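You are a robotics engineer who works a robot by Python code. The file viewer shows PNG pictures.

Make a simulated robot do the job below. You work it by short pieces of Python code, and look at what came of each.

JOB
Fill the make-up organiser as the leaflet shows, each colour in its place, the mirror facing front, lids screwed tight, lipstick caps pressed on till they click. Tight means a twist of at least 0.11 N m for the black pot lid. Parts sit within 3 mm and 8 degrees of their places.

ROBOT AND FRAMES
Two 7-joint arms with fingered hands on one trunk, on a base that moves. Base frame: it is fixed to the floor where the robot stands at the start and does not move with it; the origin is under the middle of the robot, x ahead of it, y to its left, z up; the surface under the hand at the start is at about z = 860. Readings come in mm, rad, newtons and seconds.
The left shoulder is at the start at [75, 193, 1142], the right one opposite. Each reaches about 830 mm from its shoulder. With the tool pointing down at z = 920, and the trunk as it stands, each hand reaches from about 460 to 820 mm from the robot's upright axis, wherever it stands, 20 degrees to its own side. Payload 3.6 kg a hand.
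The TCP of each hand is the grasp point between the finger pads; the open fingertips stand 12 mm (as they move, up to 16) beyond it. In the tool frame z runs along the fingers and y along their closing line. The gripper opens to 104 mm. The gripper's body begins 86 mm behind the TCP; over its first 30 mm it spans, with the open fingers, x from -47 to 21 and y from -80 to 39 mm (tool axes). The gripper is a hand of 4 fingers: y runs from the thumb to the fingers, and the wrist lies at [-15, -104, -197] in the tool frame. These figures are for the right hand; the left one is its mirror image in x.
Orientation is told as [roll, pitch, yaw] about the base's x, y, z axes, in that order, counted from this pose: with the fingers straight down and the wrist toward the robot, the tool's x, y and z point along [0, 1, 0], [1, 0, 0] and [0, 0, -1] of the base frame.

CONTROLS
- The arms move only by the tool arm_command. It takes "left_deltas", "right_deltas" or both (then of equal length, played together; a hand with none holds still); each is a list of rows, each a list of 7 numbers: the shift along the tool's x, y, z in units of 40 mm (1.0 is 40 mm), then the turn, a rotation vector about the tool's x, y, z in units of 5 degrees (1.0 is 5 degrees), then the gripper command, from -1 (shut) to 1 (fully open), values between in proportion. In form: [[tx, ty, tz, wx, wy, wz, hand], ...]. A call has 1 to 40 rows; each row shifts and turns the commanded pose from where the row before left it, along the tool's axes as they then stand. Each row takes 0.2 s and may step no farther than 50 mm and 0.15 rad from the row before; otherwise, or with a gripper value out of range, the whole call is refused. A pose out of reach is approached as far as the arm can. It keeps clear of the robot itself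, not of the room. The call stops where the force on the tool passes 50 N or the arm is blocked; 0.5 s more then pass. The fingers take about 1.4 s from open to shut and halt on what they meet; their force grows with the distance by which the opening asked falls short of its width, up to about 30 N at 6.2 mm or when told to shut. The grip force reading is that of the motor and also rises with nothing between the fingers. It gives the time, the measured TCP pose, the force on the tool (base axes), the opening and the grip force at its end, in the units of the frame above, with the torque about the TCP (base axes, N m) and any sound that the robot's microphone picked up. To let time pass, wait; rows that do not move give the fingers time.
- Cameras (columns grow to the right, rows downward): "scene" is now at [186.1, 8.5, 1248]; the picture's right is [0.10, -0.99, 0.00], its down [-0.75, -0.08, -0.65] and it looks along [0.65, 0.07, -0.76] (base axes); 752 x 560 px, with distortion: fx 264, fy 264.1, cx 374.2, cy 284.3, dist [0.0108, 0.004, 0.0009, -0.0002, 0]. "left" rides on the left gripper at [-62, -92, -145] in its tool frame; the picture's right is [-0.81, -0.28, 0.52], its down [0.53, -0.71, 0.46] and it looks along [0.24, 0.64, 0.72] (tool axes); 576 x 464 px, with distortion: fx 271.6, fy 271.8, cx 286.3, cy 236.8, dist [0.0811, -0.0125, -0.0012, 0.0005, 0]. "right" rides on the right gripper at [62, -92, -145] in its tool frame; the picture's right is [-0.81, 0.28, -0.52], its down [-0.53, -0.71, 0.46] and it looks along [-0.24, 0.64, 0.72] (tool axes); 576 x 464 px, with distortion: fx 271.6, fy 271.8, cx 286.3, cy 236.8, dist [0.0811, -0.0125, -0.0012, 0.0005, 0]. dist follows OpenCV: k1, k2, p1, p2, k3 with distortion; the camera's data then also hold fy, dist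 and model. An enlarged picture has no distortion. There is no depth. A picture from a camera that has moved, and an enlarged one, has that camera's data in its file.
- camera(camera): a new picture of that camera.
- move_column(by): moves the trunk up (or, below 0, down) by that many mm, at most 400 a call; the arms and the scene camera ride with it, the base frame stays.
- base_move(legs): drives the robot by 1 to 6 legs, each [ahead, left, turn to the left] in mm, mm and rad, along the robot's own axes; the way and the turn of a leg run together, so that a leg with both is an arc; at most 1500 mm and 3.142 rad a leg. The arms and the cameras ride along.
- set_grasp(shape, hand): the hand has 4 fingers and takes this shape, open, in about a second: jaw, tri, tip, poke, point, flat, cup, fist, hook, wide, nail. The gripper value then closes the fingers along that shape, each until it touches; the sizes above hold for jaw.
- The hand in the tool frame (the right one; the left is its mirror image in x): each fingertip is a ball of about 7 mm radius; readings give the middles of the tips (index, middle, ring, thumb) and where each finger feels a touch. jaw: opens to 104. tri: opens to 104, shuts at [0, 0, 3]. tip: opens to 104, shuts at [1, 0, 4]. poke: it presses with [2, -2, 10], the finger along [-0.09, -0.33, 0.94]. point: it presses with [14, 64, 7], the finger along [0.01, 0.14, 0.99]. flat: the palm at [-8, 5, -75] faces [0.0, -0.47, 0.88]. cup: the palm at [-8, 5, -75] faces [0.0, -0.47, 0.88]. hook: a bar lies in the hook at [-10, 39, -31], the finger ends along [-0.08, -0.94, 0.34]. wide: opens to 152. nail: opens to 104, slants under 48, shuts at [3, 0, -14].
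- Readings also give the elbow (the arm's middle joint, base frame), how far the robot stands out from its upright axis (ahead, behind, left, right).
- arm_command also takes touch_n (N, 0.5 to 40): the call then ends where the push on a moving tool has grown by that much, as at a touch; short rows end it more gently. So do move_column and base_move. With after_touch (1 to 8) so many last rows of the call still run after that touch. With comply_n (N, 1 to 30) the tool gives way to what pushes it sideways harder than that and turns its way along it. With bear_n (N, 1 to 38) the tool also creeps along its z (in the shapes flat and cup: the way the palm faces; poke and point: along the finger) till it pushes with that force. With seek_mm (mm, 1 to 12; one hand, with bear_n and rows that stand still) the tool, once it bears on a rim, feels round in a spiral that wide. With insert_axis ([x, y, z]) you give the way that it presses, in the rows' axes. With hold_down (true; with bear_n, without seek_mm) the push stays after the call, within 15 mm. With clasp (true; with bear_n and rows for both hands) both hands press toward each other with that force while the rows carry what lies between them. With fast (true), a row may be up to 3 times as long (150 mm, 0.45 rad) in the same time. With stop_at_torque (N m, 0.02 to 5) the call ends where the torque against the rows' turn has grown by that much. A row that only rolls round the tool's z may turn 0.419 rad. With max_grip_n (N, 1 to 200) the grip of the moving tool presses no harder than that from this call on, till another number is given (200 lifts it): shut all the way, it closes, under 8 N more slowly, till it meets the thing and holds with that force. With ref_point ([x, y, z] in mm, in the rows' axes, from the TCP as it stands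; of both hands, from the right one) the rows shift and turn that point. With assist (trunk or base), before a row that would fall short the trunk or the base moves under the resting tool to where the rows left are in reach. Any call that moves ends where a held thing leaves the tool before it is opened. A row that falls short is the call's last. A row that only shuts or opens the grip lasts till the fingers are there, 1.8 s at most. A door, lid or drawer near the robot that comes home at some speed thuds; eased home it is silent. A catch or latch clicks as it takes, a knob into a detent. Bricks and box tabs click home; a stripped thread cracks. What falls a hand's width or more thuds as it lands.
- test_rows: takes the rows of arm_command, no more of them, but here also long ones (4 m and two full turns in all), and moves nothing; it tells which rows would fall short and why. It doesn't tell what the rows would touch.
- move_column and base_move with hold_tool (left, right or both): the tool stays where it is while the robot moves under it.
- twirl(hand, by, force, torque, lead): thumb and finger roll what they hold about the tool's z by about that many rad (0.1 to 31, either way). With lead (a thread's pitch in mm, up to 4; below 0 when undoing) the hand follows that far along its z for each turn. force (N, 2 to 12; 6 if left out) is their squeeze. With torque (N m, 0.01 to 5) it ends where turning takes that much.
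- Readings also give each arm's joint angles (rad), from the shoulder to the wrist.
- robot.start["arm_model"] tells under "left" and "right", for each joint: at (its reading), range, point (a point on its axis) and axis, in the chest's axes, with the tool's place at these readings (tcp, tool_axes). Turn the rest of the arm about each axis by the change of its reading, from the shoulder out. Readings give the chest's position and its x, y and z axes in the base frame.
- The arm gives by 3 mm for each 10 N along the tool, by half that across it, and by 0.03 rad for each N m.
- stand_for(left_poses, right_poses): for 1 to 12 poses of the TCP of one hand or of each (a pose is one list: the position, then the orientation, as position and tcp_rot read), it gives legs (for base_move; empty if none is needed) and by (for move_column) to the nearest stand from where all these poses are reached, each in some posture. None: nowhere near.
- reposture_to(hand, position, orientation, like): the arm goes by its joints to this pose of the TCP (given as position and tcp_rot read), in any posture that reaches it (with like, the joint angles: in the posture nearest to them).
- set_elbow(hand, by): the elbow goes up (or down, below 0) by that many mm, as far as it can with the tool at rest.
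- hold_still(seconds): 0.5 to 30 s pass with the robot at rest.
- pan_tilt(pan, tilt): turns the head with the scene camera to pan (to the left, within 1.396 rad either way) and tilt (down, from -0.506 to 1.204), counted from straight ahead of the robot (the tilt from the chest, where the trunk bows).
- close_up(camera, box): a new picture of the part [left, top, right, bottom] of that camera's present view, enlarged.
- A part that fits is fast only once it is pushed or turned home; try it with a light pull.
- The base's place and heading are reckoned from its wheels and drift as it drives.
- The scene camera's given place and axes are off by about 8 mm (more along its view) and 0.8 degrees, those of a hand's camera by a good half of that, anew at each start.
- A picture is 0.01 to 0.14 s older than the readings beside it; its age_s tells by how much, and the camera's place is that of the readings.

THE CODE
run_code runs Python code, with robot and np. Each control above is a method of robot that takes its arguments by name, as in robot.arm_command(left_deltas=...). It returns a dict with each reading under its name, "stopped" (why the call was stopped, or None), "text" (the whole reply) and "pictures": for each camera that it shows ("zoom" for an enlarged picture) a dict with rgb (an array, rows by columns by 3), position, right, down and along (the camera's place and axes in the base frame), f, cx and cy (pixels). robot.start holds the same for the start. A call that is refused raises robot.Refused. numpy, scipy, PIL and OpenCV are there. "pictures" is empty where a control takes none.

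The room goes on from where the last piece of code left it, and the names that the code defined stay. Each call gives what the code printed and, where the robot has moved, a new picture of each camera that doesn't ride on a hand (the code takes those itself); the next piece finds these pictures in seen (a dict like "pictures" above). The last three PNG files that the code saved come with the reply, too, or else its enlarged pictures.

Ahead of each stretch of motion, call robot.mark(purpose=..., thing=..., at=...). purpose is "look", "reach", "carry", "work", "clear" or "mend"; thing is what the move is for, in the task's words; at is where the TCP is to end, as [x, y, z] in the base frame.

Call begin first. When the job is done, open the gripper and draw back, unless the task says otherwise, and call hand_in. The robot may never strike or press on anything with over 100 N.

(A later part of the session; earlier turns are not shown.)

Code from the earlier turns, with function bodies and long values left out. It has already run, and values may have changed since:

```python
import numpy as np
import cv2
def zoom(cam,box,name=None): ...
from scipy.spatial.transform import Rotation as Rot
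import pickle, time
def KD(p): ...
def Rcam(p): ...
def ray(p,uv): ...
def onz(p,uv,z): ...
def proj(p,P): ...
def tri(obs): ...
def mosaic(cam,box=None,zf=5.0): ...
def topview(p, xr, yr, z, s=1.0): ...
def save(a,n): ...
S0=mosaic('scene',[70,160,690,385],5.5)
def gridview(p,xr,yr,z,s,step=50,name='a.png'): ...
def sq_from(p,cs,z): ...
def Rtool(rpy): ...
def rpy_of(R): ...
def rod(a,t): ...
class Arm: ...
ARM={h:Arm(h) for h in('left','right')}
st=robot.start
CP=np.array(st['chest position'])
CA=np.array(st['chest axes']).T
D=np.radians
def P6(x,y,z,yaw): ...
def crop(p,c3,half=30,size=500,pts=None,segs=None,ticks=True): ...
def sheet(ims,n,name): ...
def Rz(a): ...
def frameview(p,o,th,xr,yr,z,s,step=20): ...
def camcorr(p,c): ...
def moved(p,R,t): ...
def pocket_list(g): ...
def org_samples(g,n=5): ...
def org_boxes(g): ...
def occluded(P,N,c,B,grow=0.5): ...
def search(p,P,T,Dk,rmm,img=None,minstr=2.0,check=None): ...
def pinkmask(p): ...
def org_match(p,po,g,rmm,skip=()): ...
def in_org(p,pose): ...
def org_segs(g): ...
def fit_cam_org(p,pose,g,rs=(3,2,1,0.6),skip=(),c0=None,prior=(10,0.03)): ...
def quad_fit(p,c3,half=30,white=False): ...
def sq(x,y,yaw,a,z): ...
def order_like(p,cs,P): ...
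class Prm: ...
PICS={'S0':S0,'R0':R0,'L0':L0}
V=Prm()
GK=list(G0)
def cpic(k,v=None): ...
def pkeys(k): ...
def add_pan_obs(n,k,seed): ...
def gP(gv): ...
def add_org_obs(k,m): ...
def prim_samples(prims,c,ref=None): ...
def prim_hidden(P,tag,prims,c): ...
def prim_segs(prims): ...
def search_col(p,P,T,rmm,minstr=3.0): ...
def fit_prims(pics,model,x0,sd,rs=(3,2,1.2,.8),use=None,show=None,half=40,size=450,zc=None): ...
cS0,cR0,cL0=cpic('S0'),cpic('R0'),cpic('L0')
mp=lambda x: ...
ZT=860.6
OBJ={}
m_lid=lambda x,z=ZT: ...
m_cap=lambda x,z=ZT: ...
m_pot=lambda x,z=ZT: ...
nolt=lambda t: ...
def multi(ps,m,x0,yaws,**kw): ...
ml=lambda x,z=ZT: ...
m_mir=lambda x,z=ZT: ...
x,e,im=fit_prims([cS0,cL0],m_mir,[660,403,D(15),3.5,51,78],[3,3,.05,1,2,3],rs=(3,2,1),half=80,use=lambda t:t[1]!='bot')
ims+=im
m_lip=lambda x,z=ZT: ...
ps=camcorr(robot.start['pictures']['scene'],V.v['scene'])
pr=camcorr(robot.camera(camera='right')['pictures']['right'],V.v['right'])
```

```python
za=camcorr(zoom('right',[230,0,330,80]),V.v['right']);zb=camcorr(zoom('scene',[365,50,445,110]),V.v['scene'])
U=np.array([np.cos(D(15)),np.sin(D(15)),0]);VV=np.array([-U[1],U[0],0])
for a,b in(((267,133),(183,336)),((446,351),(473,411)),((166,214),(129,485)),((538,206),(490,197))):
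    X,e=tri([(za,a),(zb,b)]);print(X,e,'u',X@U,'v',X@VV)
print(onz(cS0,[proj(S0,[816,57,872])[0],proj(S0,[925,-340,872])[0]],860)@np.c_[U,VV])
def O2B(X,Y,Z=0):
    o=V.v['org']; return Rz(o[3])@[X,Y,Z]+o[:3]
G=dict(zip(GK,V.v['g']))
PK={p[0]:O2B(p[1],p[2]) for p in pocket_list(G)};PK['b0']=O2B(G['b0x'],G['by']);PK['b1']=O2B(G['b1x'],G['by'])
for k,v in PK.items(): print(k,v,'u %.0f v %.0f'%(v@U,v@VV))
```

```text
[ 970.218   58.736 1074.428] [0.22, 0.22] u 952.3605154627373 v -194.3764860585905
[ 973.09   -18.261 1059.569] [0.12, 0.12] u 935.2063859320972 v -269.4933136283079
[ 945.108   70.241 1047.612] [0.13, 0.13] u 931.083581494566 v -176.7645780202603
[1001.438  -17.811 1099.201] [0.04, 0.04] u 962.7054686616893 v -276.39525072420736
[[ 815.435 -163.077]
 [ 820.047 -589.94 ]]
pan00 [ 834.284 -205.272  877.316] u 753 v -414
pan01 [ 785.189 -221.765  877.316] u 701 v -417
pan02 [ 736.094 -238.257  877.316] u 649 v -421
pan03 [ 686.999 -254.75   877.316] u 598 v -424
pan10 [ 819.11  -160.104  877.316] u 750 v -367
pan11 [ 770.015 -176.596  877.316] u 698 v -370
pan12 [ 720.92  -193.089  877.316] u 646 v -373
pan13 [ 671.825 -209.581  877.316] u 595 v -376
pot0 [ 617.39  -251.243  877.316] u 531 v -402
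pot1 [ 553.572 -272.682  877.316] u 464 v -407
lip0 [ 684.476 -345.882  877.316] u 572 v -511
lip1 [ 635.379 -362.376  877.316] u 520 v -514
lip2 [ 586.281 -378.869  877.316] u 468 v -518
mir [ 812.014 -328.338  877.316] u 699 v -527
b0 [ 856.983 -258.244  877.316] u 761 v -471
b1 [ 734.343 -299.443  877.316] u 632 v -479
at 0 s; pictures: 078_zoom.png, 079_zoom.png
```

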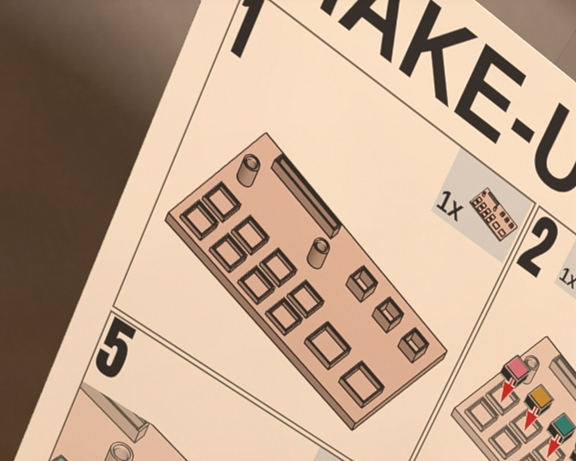

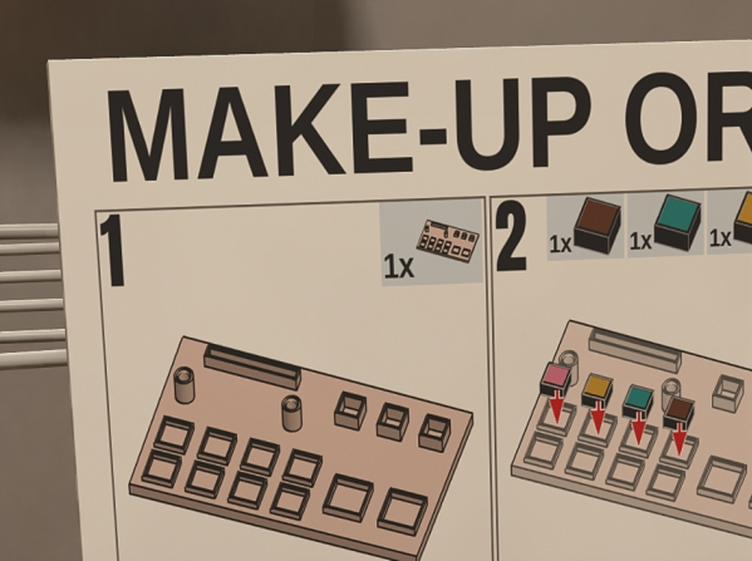

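```python
A=ARM['left']
for q4 in(0.035,0.3,0.5,0.7,0.9,2.0,2.4,2.51):
    q=A.q0.copy();q[3]=q4;Ps=A.fk(q)[2];print(q4,np.linalg.norm(Ps[5]-Ps[1]).round(),end='; ')
print()
WR={h:ARM[h].R.T@(ARM[h].P[5]-ARM[h].t) for h in ARM};print(WR)
def wdist(h,stand,p,yaw,cp=None,ca=None):
    cp=CP if cp is None else cp; ca=CA if ca is None else ca
    w=np.array(p)+Rtool([0,0,D(yaw)])@WR[h]
    sh=Rz(D(stand[2]))@(cp+ca@ARM[h].P[1])+[stand[0],stand[1],0]
    return np.linalg.norm(w-sh)
PSI=18.6
picks=dict(pink=([585.7,471.2,876],[-10.4,79.6]),white=([463.7,473.5,876],[13.7,103.7]),brown=([511,253,876],[15,-75,105]),green=([454,256,876],[-37.5,52.5]),blue=([696,203,876],[-31,59]),purple=([724,134,876],[-38,52]),teal=([681,90,876],[19,-71]),yellow=([777,-7,876],[36.5,-53.5]),
 potO=([422,352,882],[-19,71]),potP=([756,-63,882],[17,-73]),lipP=([384,212,890],[2,92,-88]),lipB=([348,390,890],[-50,40,130]),capC=([534,391,900],[0,30,60]),mirror=([659,400,935],[15]),bt=([561,351,945],[0,30]))
places=dict(p00=(PK['pan00']+[0,0,16],[18.6,-71.4]),p10=(PK['pan10']+[0,0,16],[18.6,-71.4]),pot1=(PK['pot1']+[0,0,22],[18.6,-71.4]),lip0=(PK['lip0']+[0,0,30],[18.6,-71.4]),lip2=(PK['lip2']+[0,0,30],[18.6,-71.4]),mir=(PK['mir']+[0,0,75],[-71.4]),b0=(PK['b0']+[0,0,85],[-71,-40,-20]))
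for stand in((150,-75,-30),(170,-75,-15),(170,-120,-15),(200,-120,0),(220,-150,0),(240,-150,15),(230,-200,15),(190,-160,-10)):
    s=np.array(stand,float);kn=[(Rz(D(s[2]))@[135,y,0]+[s[0],s[1],0])@U for y in(160,-160)]
    print(stand,'knee u',np.round(max(kn)))
    print('  ',{k:[int(wdist('left',s,p,y)) for y in ys] for k,(p,ys) in {**picks,**places}.items()})
```

```text
0.035 601.0; 0.3 602.0; 0.5 596.0; 0.7 584.0; 0.9 566.0; 2.0 374.0; 2.4 273.0; 2.51 243.0; 
{'left': array([  15.004, -104.46 , -197.335]), 'right': array([ -14.942, -104.52 , -197.253])}
(150, -75, -30) knee u 334.0
   {'pink': [487, 403], 'white': [416, 359], 'brown': [219, 362, 241], 'green': [293, 159], 'blue': [377, 332], 'purple': [379, 343], 'teal': [275, 382], 'yellow': [395, 422], 'potO': [351, 221], 'potP': [371, 433], 'lipP': [179, 97, 280], 'lipB': [428, 289, 267], 'capC': [373, 325, 301], 'mirror': [412], 'bt': [343, 298], 'p00': [506, 530], 'p10': [469, 504], 'pot1': [376, 319], 'lip0': [500, 463], 'lip2': [485, 419], 'mir': [557], 'b0': [566, 530, 524]}
(170, -75, -15) knee u 342.0
   {'pink': [460, 387], 'white': [383, 337], 'brown': [199, 343, 247], 'green': [264, 142], 'blue': [374, 345], 'purple': [383, 363], 'teal': [294, 388], 'yellow': [425, 440], 'potO': [316, 195], 'potP': [403, 455], 'lipP': [142, 98, 253], 'lipB': [391, 250, 242], 'capC': [345, 300, 282], 'mirror': [395], 'bt': [319, 278], 'p00': [543, 560], 'p10': [505, 531], 'pot1': [417, 359], 'lip0': [541, 502], 'lip2': [527, 460], 'mir': [592], 'b0': [598, 564, 559]}
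(170, -120, -15) knee u 330.0
   {'pink': [501, 421], 'white': [426, 375], 'brown': [234, 379, 261], 'green': [305, 174], 'blue': [397, 352], 'purple': [400, 362], 'teal': [294, 403], 'yellow': [411, 441], 'potO': [360, 234], 'potP': [386, 452], 'lipP': [184, 114, 293], 'lipB': [435, 294, 281], 'capC': [386, 339, 318], 'mirror': [429], 'bt': [358, 315], 'p00': [518, 546], 'p10': [482, 520], 'pot1': [376, 327], 'lip0': [504, 473], 'lip2': [485, 425], 'mir': [569], 'b0': [581, 544, 537]}
(200, -120, 0) knee u 334.0
   {'pink': [485, 413], 'white': [405, 362], 'brown': [223, 368, 268], 'green': [287, 165], 'blue': [398, 364], 'purple': [406, 379], 'teal': [310, 410], 'yellow': [435, 457], 'potO': [337, 219], 'potP': [411, 470], 'lipP': [159, 117, 277], 'lipB': [410, 267, 266], 'capC': [369, 325, 308], 'mirror': [420], 'bt': [344, 304], 'p00': [546, 570], 'p10': [510, 543], 'pot1': [407, 357], 'lip0': [535, 503], 'lip2': [516, 456], 'mir': [597], 'b0': [607, 571, 564]}
(220, -150, 0) knee u 345.0
   {'pink': [504, 422], 'white': [430, 377], 'brown': [236, 381, 261], 'green': [308, 176], 'blue': [397, 350], 'purple': [399, 360], 'teal': [292, 402], 'yellow': [407, 439], 'potO': [364, 237], 'potP': [382, 449], 'lipP': [188, 114, 296], 'lipB': [440, 298, 284], 'capC': [389, 342, 320], 'mirror': [431], 'bt': [361, 317], 'p00': [513, 542], 'p10': [478, 517], 'pot1': [371, 323], 'lip0': [499, 469], 'lip2': [480, 420], 'mir': [565], 'b0': [577, 540, 532]}
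(240, -150, 15) knee u 328.0
   {'pink': [506, 433], 'white': [424, 383], 'brown': [244, 389, 285], 'green': [307, 184], 'blue': [417, 379], 'purple': [423, 391], 'teal': [322, 427], 'yellow': [442, 470], 'potO': [356, 239], 'potP': [417, 482], 'lipP': [176, 133, 298], 'lipB': [428, 283, 287], 'capC': [390, 346, 329], 'mirror': [442], 'bt': [366, 325], 'p00': [548, 577], 'p10': [513, 551], 'pot1': [397, 355], 'lip0': [529, 502], 'lip2': [505, 451], 'mir': [600], 'b0': [612, 575, 567]}
(230, -200, 15) knee u 305.0
   {'pink': [555, 477], 'white': [474, 430], 'brown': [288, 435, 314], 'green': [356, 227], 'blue': [453, 400], 'purple': [453, 405], 'teal': [338, 455], 'yellow': [441, 486], 'potO': [406, 287], 'potP': [413, 493], 'lipP': [225, 166, 346], 'lipB': [478, 333, 335], 'capC': [440, 394, 374], 'mirror': [486], 'bt': [414, 371], 'p00': [533, 575], 'p10': [501, 553], 'pot1': [360, 335], 'lip0': [496, 483], 'lip2': [466, 423], 'mir': [587], 'b0': [606, 566, 555]}
(190, -160, -10) knee u 332.0
   {'pink': [527, 441], 'white': [455, 399], 'brown': [257, 401, 270], 'green': [332, 196], 'blue': [411, 354], 'purple': [408, 360], 'teal': [293, 410], 'yellow': [400, 440], 'potO': [389, 260], 'potP': [372, 447], 'lipP': [213, 129, 320], 'lipB': [465, 324, 307], 'capC': [413, 365, 340], 'mirror': [451], 'bt': [383, 338], 'p00': [498, 534], 'p10': [464, 510], 'pot1': [347, 305], 'lip0': [477, 452], 'lip2': [456, 399], 'mir': [551], 'b0': [567, 528, 518]}
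at 0 s; pictures: none, as the robot has not moved
```

```python
def rows_from(p0,R0,poses,grips):
    rows=[];p=np.array(p0,float);R=R0
    for (p1,R1),g in zip(poses,grips):
        d=R.T@(np.array(p1)-p)/40; w=Rot.from_matrix(R.T@R1).as_rotvec()/D(5)
        rows.append([*map(float,d),*map(float,w),float(g)]);p=np.array(p1,float);R=R1
    return rows
def emu(stand,seq,hand='left'):
    s=np.array(stand,float);Ri=Rz(-D(s[2]))
    poses=[(Ri@(np.array(p,float)-[s[0],s[1],0])+[0,-4,0],Rtool([0,0,D(y-s[2])])) for p,y in seq]
    rows=rows_from(st[hand+'_position'],Rtool(st[hand+'_tcp_rot']),poses,[0]*len(poses))
    return robot.test_rows(**{hand+'_deltas':rows})
t0=time.time()
r=emu((190,-160,-10),[([586,471,1010],-10),([586,471,876],-10),([586,471,1010],-10),([834,-205,950],-71),([834,-205,893],-71)])
print(r['text'],time.time()-t0);print({k:v for k,v in r.items() if k not in('text','pictures')})
r=emu((190,-160,-10),[([500,212,1010],2),([384,212,980],2),([384,212,890],2)])
print(r['text']);print({k:v for k,v in r.items() if k not in('text','pictures')})
```

```text
every row is in reach
left fingertips at the last pose, as now bent (base frame): [[665.0, 9.0, 890.0], [680.0, 17.0, 889.0], [695.0, 24.0, 893.0], [613.0, 114.0, 891.0]] 0.29468822479248047
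{'stopped': None, 'every row is in reach': '', 'left fingertips at the last pose, as now bent (base frame)': [[665.0, 9.0, 890.0], [680.0, 17.0, 889.0], [695.0, 24.0, 893.0], [613.0, 114.0, 891.0]]}
left hand would fall short: row 1, 2, 3 (row 1: joint 4 at its end (1 is at the shoulder); short by 112.0 mm and 0.087 rad; the last pose is in reach with the trunk moved by 100.0 mm; with assist the robot looks for a place from which the rows are in reach)
left fingertips at the last pose, as now bent (base frame): [[184.0, 401.0, 887.0], [181.0, 418.0, 886.0], [179.0, 435.0, 890.0], [68.0, 382.0, 888.0]]
{'stopped': None, 'left hand would fall short': 'row 1, 2, 3 (row 1: joint 4 at its end (1 is at the shoulder); short by 112.0 mm and 0.087 rad; the last pose is in reach with the trunk moved by 100.0 mm; with assist the robot looks for a place from which the rows are in reach)', 'left fingertips at the last pose, as now bent (base frame)': [[184.0, 401.0, 887.0], [181.0, 418.0, 886.0], [179.0, 435.0, 890.0], [68.0, 382.0, 888.0]]}
at 0 s; pictures: scene
```

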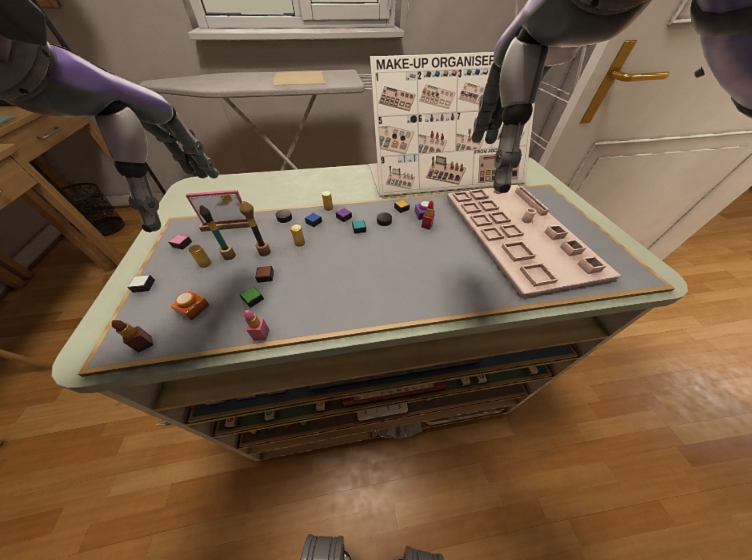

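```python
def ok(r):
    k=[k for k in r if 'fall short' in k]
    return 'ok' if not k else r[k[0]][:75]
home=[([600,250,1040],-30),([720,-100,1000],-60)]
def rnd(p,y,q,yq,hz=70):
    p=np.array(p,float);q=np.array(q,float)
    return home+[([p[0],p[1],max(p[2]+hz,950)],y),(p,y),([p[0],p[1],p[2]+hz],y),(q+[0,0,hz],yq),(q,yq)]
tasks=[('brown',[511,253,876],(-75,15),PK['pan03']+[0,0,16],-71.4),('green',[454,256,876],(-37.5,-127.5),PK['pan13']+[0,0,16],-71.4),
('white',[464,473,876],(13.7,-76.3),PK['pan11']+[0,0,16],-71.4),('pink',[586,471,876],(-10.4,-100.4,79.6),PK['pan00']+[0,0,16],-71.4),
('potO',[422,352,882],(-19,-109),PK['pot0']+[0,0,22],-71.4),('lipP',[384,212,890],(2,-88),PK['lip1']+[0,0,30],-71.4),('lipB',[348,390,890],(-50,40),PK['lip2']+[0,0,30],-71.4),
('mirror',[659,400,935],(15,),PK['mir']+[0,0,75],-71.4),('bb',[579,281,945],(-30,),PK['b0']+[0,0,85],-45)]
for stand in((190,-160,-10),(200,-220,-10),(180,-170,-25),(220,-220,5)):
    s=np.array(stand,float);kn=[(Rz(D(s[2]))@[135,y,0]+[s[0],s[1],0])@U for y in(160,-160)]
    print(stand,'knee u',np.round(max(kn)))
    for n,p,ys,q,yq in tasks:
        for y in ys: print('   ',n,y,ok(emu(stand,rnd(p,y,q,yq))))
```

```text
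(190, -160, -10) knee u 332.0
    brown -75 ok
    brown 15 row 3, 4, 6, 7 (row 3: joint 4 at its end (1 is at the shoulder); short by 
    green -37.5 row 6 (row 6: joint 4 at its end (1 is at the shoulder); short by 352.0 mm 
    green -127.5 ok
    white 13.7 ok
    white -76.3 ok
    pink -10.4 ok
    pink -100.4 row 3, 4, 5, 6, 7 (row 3: joint 6 at its end (1 is at the shoulder); short 
    pink 79.6 ok
    potO -19 row 6, 7 (row 6: joint 4 at its end (1 is at the shoulder); short by 438.0 
    potO -109 ok
    lipP 2 row 3, 4, 5, 6, 7 (row 3: joint 4 at its end (1 is at the shoulder); short 
    lipP -88 row 6, 7 (row 6: joint 4 at its end (1 is at the shoulder); short by 526.0 
    lipB -50 row 6, 7 (row 6: joint 4 at its end (1 is at the shoulder); short by 561.0 
    lipB 40 row 3, 4, 5, 6, 7 (row 3: joint 4 at its end (1 is at the shoulder); short 
    mirror 15 ok
    bb -30 ok
(200, -220, -10) knee u 326.0
    brown -75 ok
    brown 15 row 6 (row 6: joint 4 at its end (1 is at the shoulder); short by 405.0 mm 
    green -37.5 ok
    green -127.5 ok
    white 13.7 ok
    white -76.3 row 3, 4, 5 (row 3: joint 1, 6 at its end (1 is at the shoulder); short by 
    pink -10.4 ok
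    pink -100.4 row 3, 4, 5, 6 (row 3: joint 6 at its end (1 is at the shoulder); short by 
    pink 79.6 ok
    potO -19 row 6, 7 (row 6: joint 4 at its end (1 is at the shoulder); short by 350.0 
    potO -109 ok
    lipP 2 row 3, 4, 5, 6, 7 (row 3: joint 4 at its end (1 is at the shoulder); short 
    lipP -88 row 6, 7 (row 6: joint 4 at its end (1 is at the shoulder); short by 441.0 
    lipB -50 row 6, 7 (row 6: joint 4 at its end (1 is at the shoulder); short by 492.0 
    lipB 40 row 6, 7 (row 6: joint 4 at its end (1 is at the shoulder); short by 622.0 
    mirror 15 ok
    bb -30 ok
(180, -170, -25) knee u 336.0
    brown -75 ok
    brown 15 row 6, 7 (row 6: joint 4 at its end (1 is at the shoulder); short by 471.0 
    green -37.5 row 6 (row 6: joint 4 at its end (1 is at the shoulder); short by 311.0 mm 
    green -127.5 ok
    white 13.7 ok
    white -76.3 row 3, 4, 5 (row 3: joint 1, 6 at its end (1 is at the shoulder); short by 
    pink -10.4 ok
    pink -100.4 row 3, 4, 5, 6 (row 3: joint 1, 6 at its end (1 is at the shoulder); short 
    pink 79.6 ok
    potO -19 row 6, 7 (row 6: joint 4 at its end (1 is at the shoulder); short by 396.0 
    potO -109 row 6 (row 6: joint 4 at its end (1 is at the shoulder); short by 231.0 mm 
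    lipP 2 row 3, 4, 5, 6, 7 (row 3: joint 4 at its end (1 is at the shoulder); short 
    lipP -88 row 6, 7 (row 6: joint 4 at its end (1 is at the shoulder); short by 488.0 
    lipB -50 row 6, 7 (row 6: joint 4 at its end (1 is at the shoulder); short by 518.0 
    lipB 40 row 3, 6, 7 (row 3: joint 4 at its end (1 is at the shoulder); short by 433
    mirror 15 ok
    bb -30 ok
(220, -220, 5) knee u 316.0
    brown -75 ok
    brown 15 row 6 (row 6: joint 4 at its end (1 is at the shoulder); short by 393.0 mm 
    green -37.5 ok
    green -127.5 ok
    white 13.7 ok
    white -76.3 row 3, 4, 5, 6, 7 (row 3: joint 5, 6 at its end (1 is at the shoulder); sho
    pink -10.4 ok
    pink -100.4 row 3, 4, 5, 6 (row 3: joint 6 at its end (1 is at the shoulder); short by 
    pink 79.6 ok
    potO -19 row 6 (row 6: joint 4 at its end (1 is at the shoulder); short by 344.0 mm 
    potO -109 ok
    lipP 2 row 3, 4, 5, 6, 7 (row 3: joint 4 at its end (1 is at the shoulder); short 
    lipP -88 row 6, 7 (row 6: joint 4 at its end (1 is at the shoulder); short by 423.0 
    lipB -50 row 6, 7 (row 6: joint 4 at its end (1 is at the shoulder); short by 502.0 
    lipB 40 row 6, 7 (row 6: joint 4 at its end (1 is at the shoulder); short by 652.0 
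    mirror 15 row 6, 7 (row 6: the arm would meet the other arm; short by 33.0 mm and 0.0
    bb -30 ok
at 0 s; pictures: scene
```

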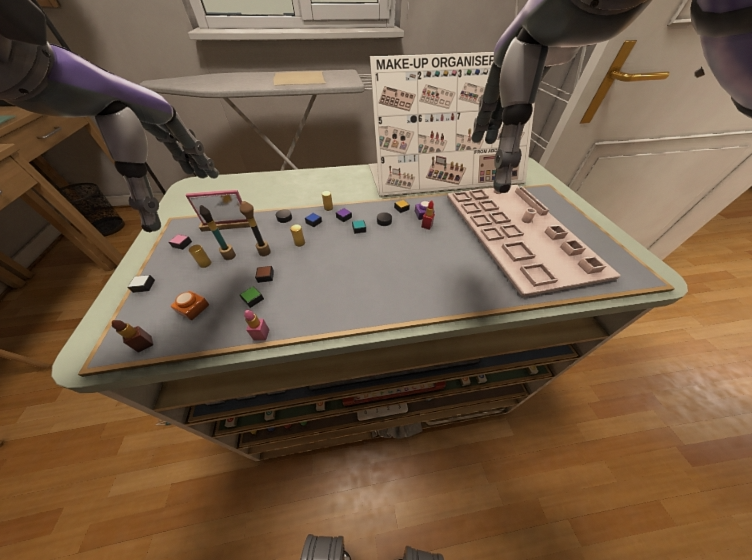

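```python
src='''
ST={'r':robot.start}
LOG=[]
def upd(r):
    ST['r']={**ST['r'],**{k:v for k,v in r.items() if k!='pictures'}}; return r
def cur(h='left'):
    r=ST['r']; return np.array(r[h+'_position'],float),np.array(r[h+'_tcp_rot'],float)
def gw(w): return float(np.clip(w/52-1,-1,1))
def smooth(way,blend=35,vmax=44,wmax=0.125,acc=2.0,n=None):
    """way: rows of x,y,z,roll,pitch,yaw,grip; rounded corners, eased ends; returns the poses of the rows"""
    W=np.array(way,float)
    met=lambda d:np.maximum(np.linalg.norm(d[...,:3],axis=-1)/vmax,np.linalg.norm(d[...,3:6],axis=-1)/wmax)
    pts=[W[0]];bl=np.ones(len(W))*blend if np.isscalar(blend) else np.r_[0,blend,0]
    for i in range(1,len(W)-1):
        a,b=W[i-1]-W[i],W[i+1]-W[i];la,lb=np.linalg.norm(a[:3])+1e-6,np.linalg.norm(b[:3])+1e-6
        fa=min(bl[i]/la,0.5 if i>1 else 0.9);fb=min(bl[i]/lb,0.5 if i<len(W)-2 else 0.9)
        for t in np.linspace(0,1,16): pts.append(W[i]+a*fa*(1-t)**2+b*fb*t**2)
    pts.append(W[-1]);pts=np.array(pts)
    s=np.r_[0,np.cumsum(met(np.diff(pts,axis=0))+1e-9)];L=s[-1]
    if n is None: n=max(2,int(np.ceil(L+acc))) if L>acc else max(2,int(np.ceil(2*np.sqrt(L*acc))))
    t=(np.arange(n)+0.5);v=np.minimum(1,np.minimum(t,n-t)/max(acc,1e-3));sv=np.cumsum(v)/v.sum()*L
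    return np.array([np.interp(sv,s,pts[:,k]) for k in range(W.shape[1])]).T
GRIP={'left':1.0,'right':1.0}
YAW={'left':0.0,'right':0.0}
CMD={}
def start_pose(h):
    p,r=cur(h); r=r.copy(); r[2]+=2*np.pi*np.round((YAW[h]-r[2])/(2*np.pi)); return np.r_[p,r,GRIP[h]]
def wp(h,way):
    out=[start_pose(h)]
    for w in way:
        w=list(w); tl=w[5] if len(w)>5 else (0,0)
        out.append(np.r_[w[:3],tl,D(w[3]),out[-1][6] if len(w)<5 or w[4] is None else w[4]])
    return out
def to_rows(h,Q):
    s=start_pose(h); return rows_from(s[:3],Rtool(s[3:6]),[(q[:3],Rtool(q[3:6])) for q in Q],Q[:,6])
def brief(r,h='left'):
    print('t',r.get('t'),'stop:',r.get('stopped'),'|',h,'pos',r[h+'_position'],'rot',np.degrees(r[h+'_tcp_rot']).round(2),'F',r[h+'_wrist_force'],'T',r[h+'_torque'],'w',r[h+'_grip_width'],'gf',r[h+'_grasp_force'])
    ex={k:v for k,v in r.items() if k not in robot.start}
    if ex: print('   ',ex)
def run(Qs,test=False,**kw):
    """Qs: {hand: poses}"""
    rows={h+'_deltas':to_rows(h,Q) for h,Q in Qs.items()}
    if test:
        r=robot.test_rows(**rows); return [(k,v) for k,v in r.items() if 'short' in k] or 'ok'
    r=robot.arm_command(**rows,**kw); upd(r)
    for h,Q in Qs.items():
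        GRIP[h]=Q[-1,6];YAW[h]=Q[-1,5];CMD[h]=Q[-1].copy(); brief(r,h)
        e=start_pose(h)-Q[-1]; print('    off the aim by',e[:3].round(1),np.degrees(e[3:6]).round(2),'rows',len(Q))
    LOG.append((Qs,kw,{k:v for k,v in r.items() if k!='pictures'}))
    return r
def plan(h,way,**kw): return smooth(wp(h,way),**kw)
'''
exec(src); open('lib4.py','w').write(src)
QL=plan('left',[(575,455,1045,70,gw(50)),(585.7,471.2,960,79.6,gw(46))],blend=50)
QR=plan('right',[(390,-368,1000,25,1)],n=len(QL))
print(len(QL));print(QL.round(1));print(run({'left':QL,'right':QR},test=True))
```

```text
14
[[ 461.9  274.6 1070.9    0.    -0.     0.     1. ]
 [ 470.4  288.1 1068.9    0.    -0.     0.1    0.9]
 [ 481.7  306.2 1066.3    0.    -0.     0.2    0.8]
 [ 493.   324.2 1063.7    0.    -0.     0.4    0.7]
 [ 504.4  342.3 1061.2    0.    -0.     0.5    0.6]
 [ 515.7  360.3 1058.6    0.    -0.     0.6    0.5]
 [ 527.   378.4 1056.     0.    -0.     0.7    0.4]
 [ 538.3  396.4 1053.4    0.    -0.     0.8    0.3]
 [ 549.6  414.5 1050.7    0.    -0.     1.     0.2]
 [ 560.7  432.2 1045.2    0.    -0.     1.1    0.1]
 [ 571.3  449.  1031.8    0.    -0.     1.2   -0. ]
 [ 580.5  463.3 1000.9    0.    -0.     1.3   -0.1]
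 [ 584.4  469.2  970.2    0.     0.     1.4   -0.1]
 [ 585.7  471.2  960.     0.     0.     1.4   -0.1]]
[('right hand would fall short', 'row 12, 13, 14 (row 12: joint 7 at its end (1 is at the shoulder); short by 8.0 mm and 0.017 rad; another posture of the arm reaches the last pose; with assist the robot looks for a place from which the rows are in reach)')]
at 0 s; pictures: scene
```

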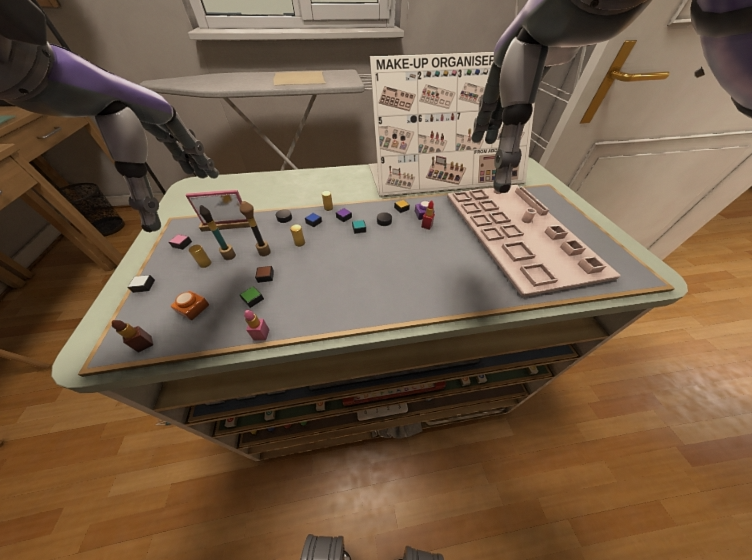

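```python
for tgt in((420,-370,1010,15),(420,-370,1010,5),(430,-390,1030,15),(440,-400,1040,20),(400,-380,1020,0),(450,-400,1060,25)):
    QR=plan('right',[(*tgt,1)],n=len(QL)); print(tgt,run({'left':QL,'right':QR},test=True))
```

```text
(420, -370, 1010, 15) ok
(420, -370, 1010, 5) ok
(430, -390, 1030, 15) ok
(440, -400, 1040, 20) [('right hand would fall short', 'row 12, 13, 14 (row 12: joint 7 at its end (1 is at the shoulder); short by 7.0 mm and 0.0 rad; another posture of the arm reaches the last pose; with assist the robot looks for a place from which the rows are in reach)')]
(400, -380, 1020, 0) ok
(450, -400, 1060, 25) [('right hand would fall short', 'row 12, 13 (row 12: joint 7 at its end (1 is at the shoulder); short by 26.0 mm and 0.035 rad; another posture of the arm reaches the last pose; with assist the robot looks for a place from which the rows are in reach)')]
at 0 s; pictures: scene
```

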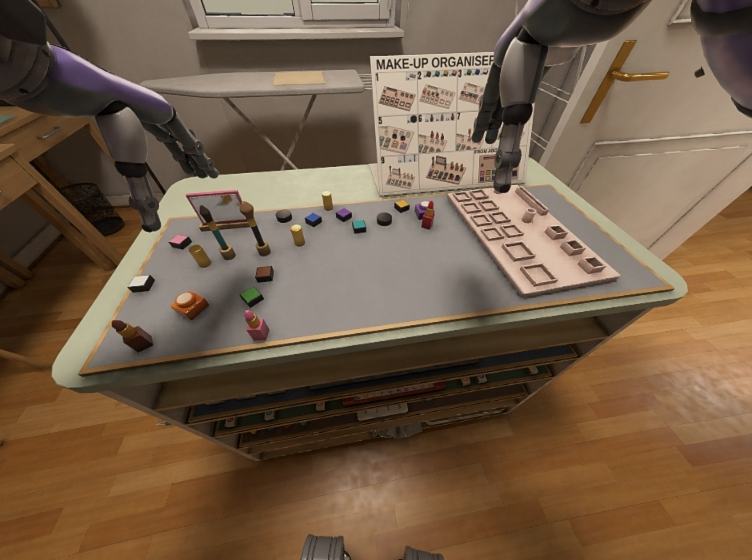

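```python
def handcam_mount(h,p,r):
    Rt=Rtool(r[h+'_tcp_rot']); return Rt.T@(p['position']-r[h+'_position']),Rt.T@Rcam(p)
rr=robot.camera(camera='right');rl=robot.camera(camera='left')
print({k:v for k,v in rr.items() if k not in('pictures','text')}.keys())
MNT={'right':handcam_mount('right',rr['pictures']['right'],st),'left':handcam_mount('left',rl['pictures']['left'],st)};print(MNT)
BASEP={'right':rr['pictures']['right'],'left':rl['pictures']['left']}
def simcam(h,p,rpy):
    Rt=Rtool(rpy);q=dict(BASEP[h]);q['position']=np.array(p)+Rt@MNT[h][0];q['right'],q['down'],q['along']=(Rt@MNT[h][1]).T;return q
stand=np.array([200,-210,-10.])
keys=['pan00','pan10','pan13','pot0','pot1','lip0','lip2','mir','b0']
PR=np.array([Rz(-D(stand[2]))@(PK[k]-[stand[0],stand[1],0]) for k in keys])
for tgt in((420,-370,1010,15,(0,0)),(420,-370,1030,10,(D(20),0)),(420,-350,1050,10,(D(25),0)),(420,-350,1050,15,(D(20),D(5))),(440,-340,1060,20,(D(15),D(0))),(420,-350,1050,5,(D(30),D(10)))):
    QR=plan('right',[(*tgt[:4],1,tgt[4])],n=len(QL)); print(tgt,run({'left':QL,'right':QR},test=True))
    print('   ',proj(simcam('right',QR[-1,:3],QR[-1,3:6]),PR).round().astype(int).tolist())
```

```text
dict_keys(['stopped', 'taken'])
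{'right': (array([  61.135,  -91.051, -143.921]), array([[-0.81 , -0.534, -0.243],
       [ 0.277, -0.714,  0.643],
       [-0.517,  0.453,  0.726]])), 'left': (array([ -62.748,  -92.393, -144.655]), array([[-0.811,  0.531,  0.246],
       [-0.273, -0.715,  0.643],
       [ 0.517,  0.455,  0.725]]))}
(420, -370, 1010, 15, (0, 0)) ok
    [[39, -45], [-11, -78], [-125, -42], [-156, 2], [-247, 39], [43, 70], [-28, 129], [119, 36], [94, -11]]
(420, -370, 1030, 10, (np.float64(0.3490658503988659), 0)) ok
    [[70, 100], [35, 93], [-27, 149], [-39, 185], [-86, 229], [85, 182], [46, 242], [132, 134], [110, 107]]
(420, -350, 1050, 10, (np.float64(0.4363323129985824), 0)) ok
    [[101, 139], [71, 136], [23, 193], [14, 226], [-22, 269], [117, 214], [87, 274], [157, 165], [136, 142]]
(420, -350, 1050, 15, (np.float64(0.3490658503988659), np.float64(0.08726646259971647))) ok
    [[114, 95], [84, 88], [33, 145], [23, 180], [-12, 220], [126, 179], [93, 237], [169, 131], [149, 102]]
(440, -340, 1060, 20, (np.float64(0.2617993877991494), np.float64(0.0))) ok
    [[123, 103], [94, 92], [30, 140], [12, 174], [-36, 211], [121, 186], [76, 241], [173, 144], [158, 114]]
(420, -350, 1050, 5, (np.float64(0.5235987755982988), np.float64(0.17453292519943295))) ok
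    [[89, 137], [60, 139], [30, 207], [31, 242], [11, 288], [122, 215], [107, 279], [149, 156], [124, 134]]
at 0 s; pictures: scene
```

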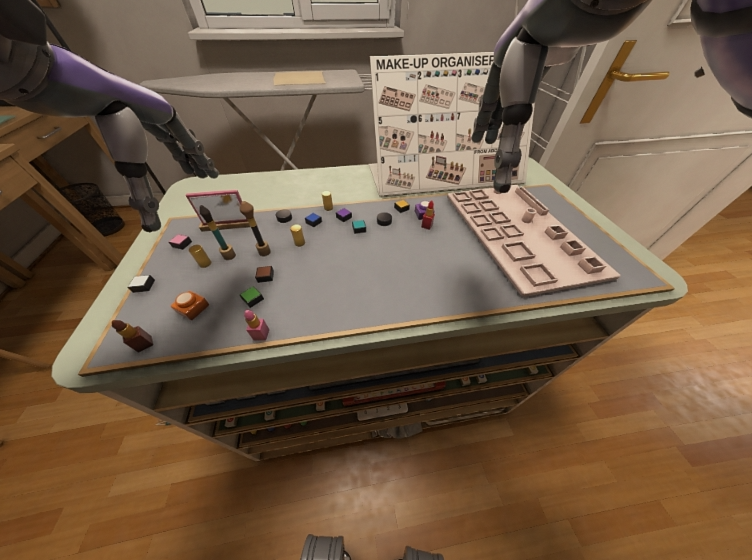

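```python
for tgt in((440,-330,1040,20,(D(30),D(5))),(440,-330,1040,15,(D(32),D(5))),(440,-330,1040,10,(D(35),D(10)))):
    QR=plan('right',[(*tgt[:4],1,tgt[4])],n=len(QL)); res=run({'left':QL,'right':QR},test=True); print(tgt,res)
    print('   ',proj(simcam('right',QR[-1,:3],QR[-1,3:6]),PR).round().astype(int).tolist())
    if res=='ok': break
assert res=='ok'
robot.mark(purpose='reach',thing='pink eyeshadow pan',at=[586,471,882])
r=upd(robot.set_grasp(shape='tri',hand='left'));print(r['left_fingertips'])
QL=plan('left',[(575,455,1045,70,gw(50)),(585.7,471.2,960,79.6,gw(46))],blend=50)
QR=plan('right',[(*tgt[:4],1,tgt[4])],n=len(QL))
r=run({'left':QL,'right':QR});print(r['text'])
save(robot.camera(camera='left')['pictures']['left']['rgb'],'a.png')
zoom('scene',[90,130,290,290],'b.png');
```

```text
(440, -330, 1040, 20, (np.float64(0.5235987755982988), np.float64(0.08726646259971647))) ok
    [[158, 133], [134, 130], [90, 184], [80, 215], [50, 253], [164, 208], [132, 265], [204, 159], [188, 135]]
[[-7.3, 58.4, 2.8], [9.2, 58.7, 3.8], [24.9, -8.3, -51.3], [-0.5, -59.2, 2.0]]
t 4.4 stop: None | left pos [584.2, 470.8, 960.0] rot [ 0.23  0.   79.64] F [-0.7, -0.3, 0.0] T [-0.05, -0.01, 0.0] w 45.1 gf 0.1
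    {"left joints allow a turn about the tool's z of": [2.269, -0.873], "right joints allow a turn about the tool's z of": [2.618, 0.0]}
    off the aim by [-1.5 -0.4  0. ] [0.23 0.   0.04] rows 14
t 4.4 stop: None | right pos [442.3, -329.3, 1043.2] rot [29.97  5.16 19.94] F [0.0, -0.5, -0.5] T [-0.01, -0.02, 0.01] w 103.5 gf 0.1
    {"left joints allow a turn about the tool's z of": [2.269, -0.873], "right joints allow a turn about the tool's z of": [2.618, 0.0]}
    off the aim by [2.3 0.7 3.2] [-0.03  0.16 -0.06] rows 14
t: 4.4
left_position: [584.2, 470.8, 960.0]
left_tcp_rot: [0.004, 0.0, 1.39]
left_wrist_force: [-0.7, -0.3, 0.0]
left_torque: [-0.05, -0.01, 0.0]
left_grip_width: 45.1
left_grasp_force: 0.1
left_shape: tri
left_fingertips: [[-9.4, 30.3, 4.0], [9.2, 29.8, 4.2], [24.9, -7.2, -54.8], [-0.7, -30.7, 3.6]]
left_joint angles: [1.705, 0.894, -0.852, 1.319, 0.539, -1.885, 1.45]
left_elbow: [277.2, 422.1, 1078.9]
right_position: [442.3, -329.3, 1043.2]
right_tcp_rot: [0.523, 0.09, 0.348]
right_wrist_force: [0.0, -0.5, -0.5]
right_torque: [-0.01, -0.02, 0.01]
right_grip_width: 103.5
right_grasp_force: 0.1
right_shape: jaw
right_fingertips: [[5.7, 57.9, 3.2], [-11.3, 58.6, 4.1], [-28.0, 58.6, 0.1], [0.2, -59.4, 2.2]]
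right_joint angles: [1.054, 1.395, -0.155, 1.763, -1.175, 1.407, -2.993]
right_elbow: [129.7, -495.3, 1104.0]
left joints allow a turn about the tool's z of: [2.269, -0.873]
right joints allow a turn about the tool's z of: [2.618, 0.0]
trunk travel left (down, up): [-375.0, 161.0]
robot x, y, heading: [-0.4, -4.0, -0.001]
stands out: [645.0, 267.0, 539.0, 584.0]
chest position: [57.4, -0.1, 1150.1]
chest axes: [[0.8649, 0.0, -0.502], [0.0, 1.0, 0.0], [0.502, 0.0, 0.8649]]
head pan, tilt: [0.101, 0.857]
at 4 s; pictures: scene, a.png, b.png
```

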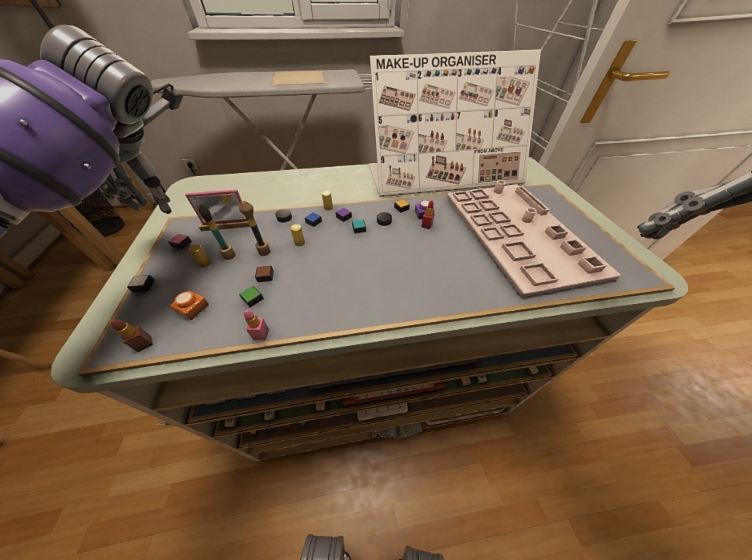

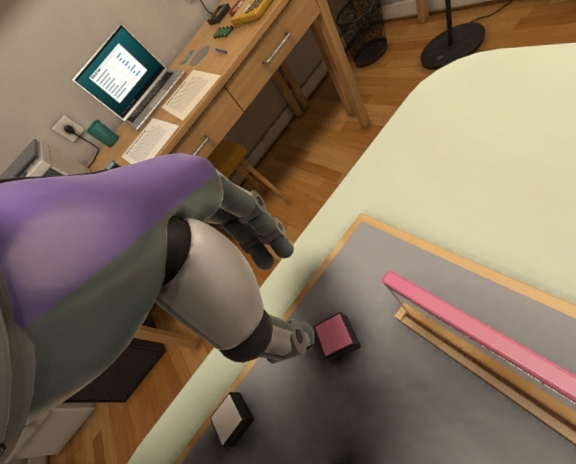

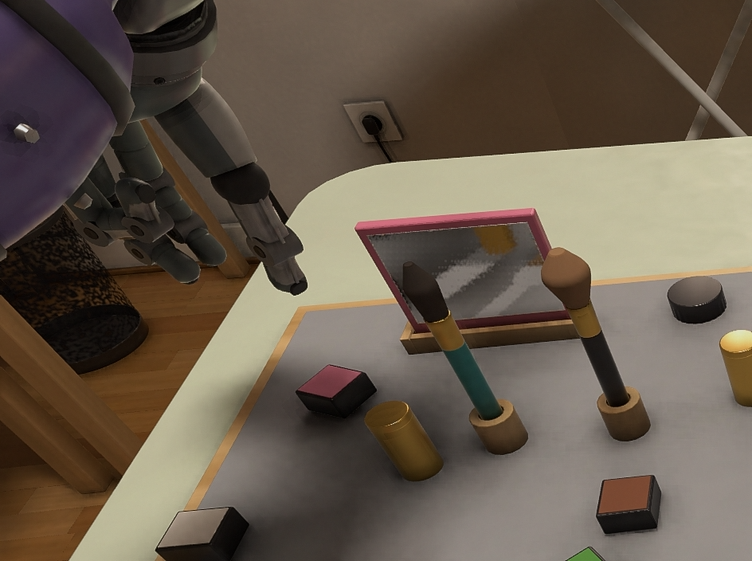

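```python
zoom('scene',[455,100,540,190],'a.png')
ps=camcorr(seen['scene'],V.v['scene'])
def arm_pts(h='left',r=None):
    r=ST['r'] if r is None else r
    t,R,Ps,As=ARM[h].fk(np.array(r[h+'_joint angles']));ca=np.array(r['chest axes']).T;cp=np.array(r['chest position'])
    return Ps@ca.T+cp,ca@t+cp
Ps,t=arm_pts();print(Ps,t)
e,w=Ps[3],Ps[5];ax=(w-e)/np.linalg.norm(w-e)
for uv in((0,60),(30,62),(0,209),(30,212),(60,207),(90,192),(110,170),(60,26),(150,100),(140,75),(175,90),(182,105)):
    d=ray(ps,uv)[0];n=np.cross(d,ax);n/=np.linalg.norm(n);dist=(e-ps['position'])@n
    s=np.linalg.lstsq(np.c_[d,-ax,n],e-ps['position'],rcond=None)[0]
    print(uv,'radius',round(abs(dist)),'along',round(s[1]),'of',round(np.linalg.norm(w-e)))
im=ps['rgb'].copy()
for q in proj(ps,np.r_[Ps[3:],[t]]): cv2.circle(im,(int(q[0]),int(q[1])),3,(0,255,0),-1)
save(cv2.resize(im[:300,:300],None,fx=3,fy=3),'b.png')
L1=mosaic('left',[190,180,576,464],4.0);L1['stand']=0;PICS['L1']=L1;V.add('jL1',np.zeros(6),[.4,.4,.4,.001,.001,.001])
print(handcam_mount('left',L1,ST['r']))
add_pan_obs('pink','L1',[*V.v['pink'][:2],876.5]);add_pan_obs('white','L1',[*V.v['white'][:2],876.5])
c,yw,sd=sq_from(cpic('L1'),quad_fit(L1,[*V.v['pink'][:2],876.5]),876.5);print('pink by corrected L1',c,yw,sd)
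save(L1['rgb'],'c.png')
```

```text
[[  74.698  124.5   1140.06 ]
 [  74.698  192.5   1140.06 ]
 [ 128.879  265.507 1117.683]
 [ 278.448  421.943 1076.725]
 [ 373.157  423.273 1095.977]
 [ 551.945  371.848 1157.278]
 [ 557.717  404.409 1113.241]] [584.806 471.875 959.812]
(0, 60) radius 51 along 227 of 289
(30, 62) radius 42 along 245 of 289
(0, 209) radius 15 along 100 of 289
(30, 212) radius 29 along 109 of 289
(60, 207) radius 42 along 127 of 289
(90, 192) radius 50 along 158 of 289
(110, 170) radius 50 along 195 of 289
(60, 26) radius 49 along 300 of 289
(150, 100) radius 33 along 311 of 289
(140, 75) radius 11 along 330 of 289
(175, 90) radius 43 along 352 of 289
(182, 105) radius 58 along 339 of 289
(array([ -62.784,  -90.277, -145.652]), array([[-0.812,  0.531,  0.243],
       [-0.275, -0.714,  0.644],
       [ 0.515,  0.456,  0.726]]))
pink L1 [575.779 463.22  876.   ] -11.1 [25.695 25.806 26.31  26.184]
white L1 [469.027 465.287 876.   ] -41.1 [27.127 11.198 22.451  9.309]
pink by corrected L1 [573.144 464.141 876.5  ] -11.070544763798184 [25.587 25.67  26.206 26.05 ]
at 4 s; pictures: a.png, b.png, c.png
```

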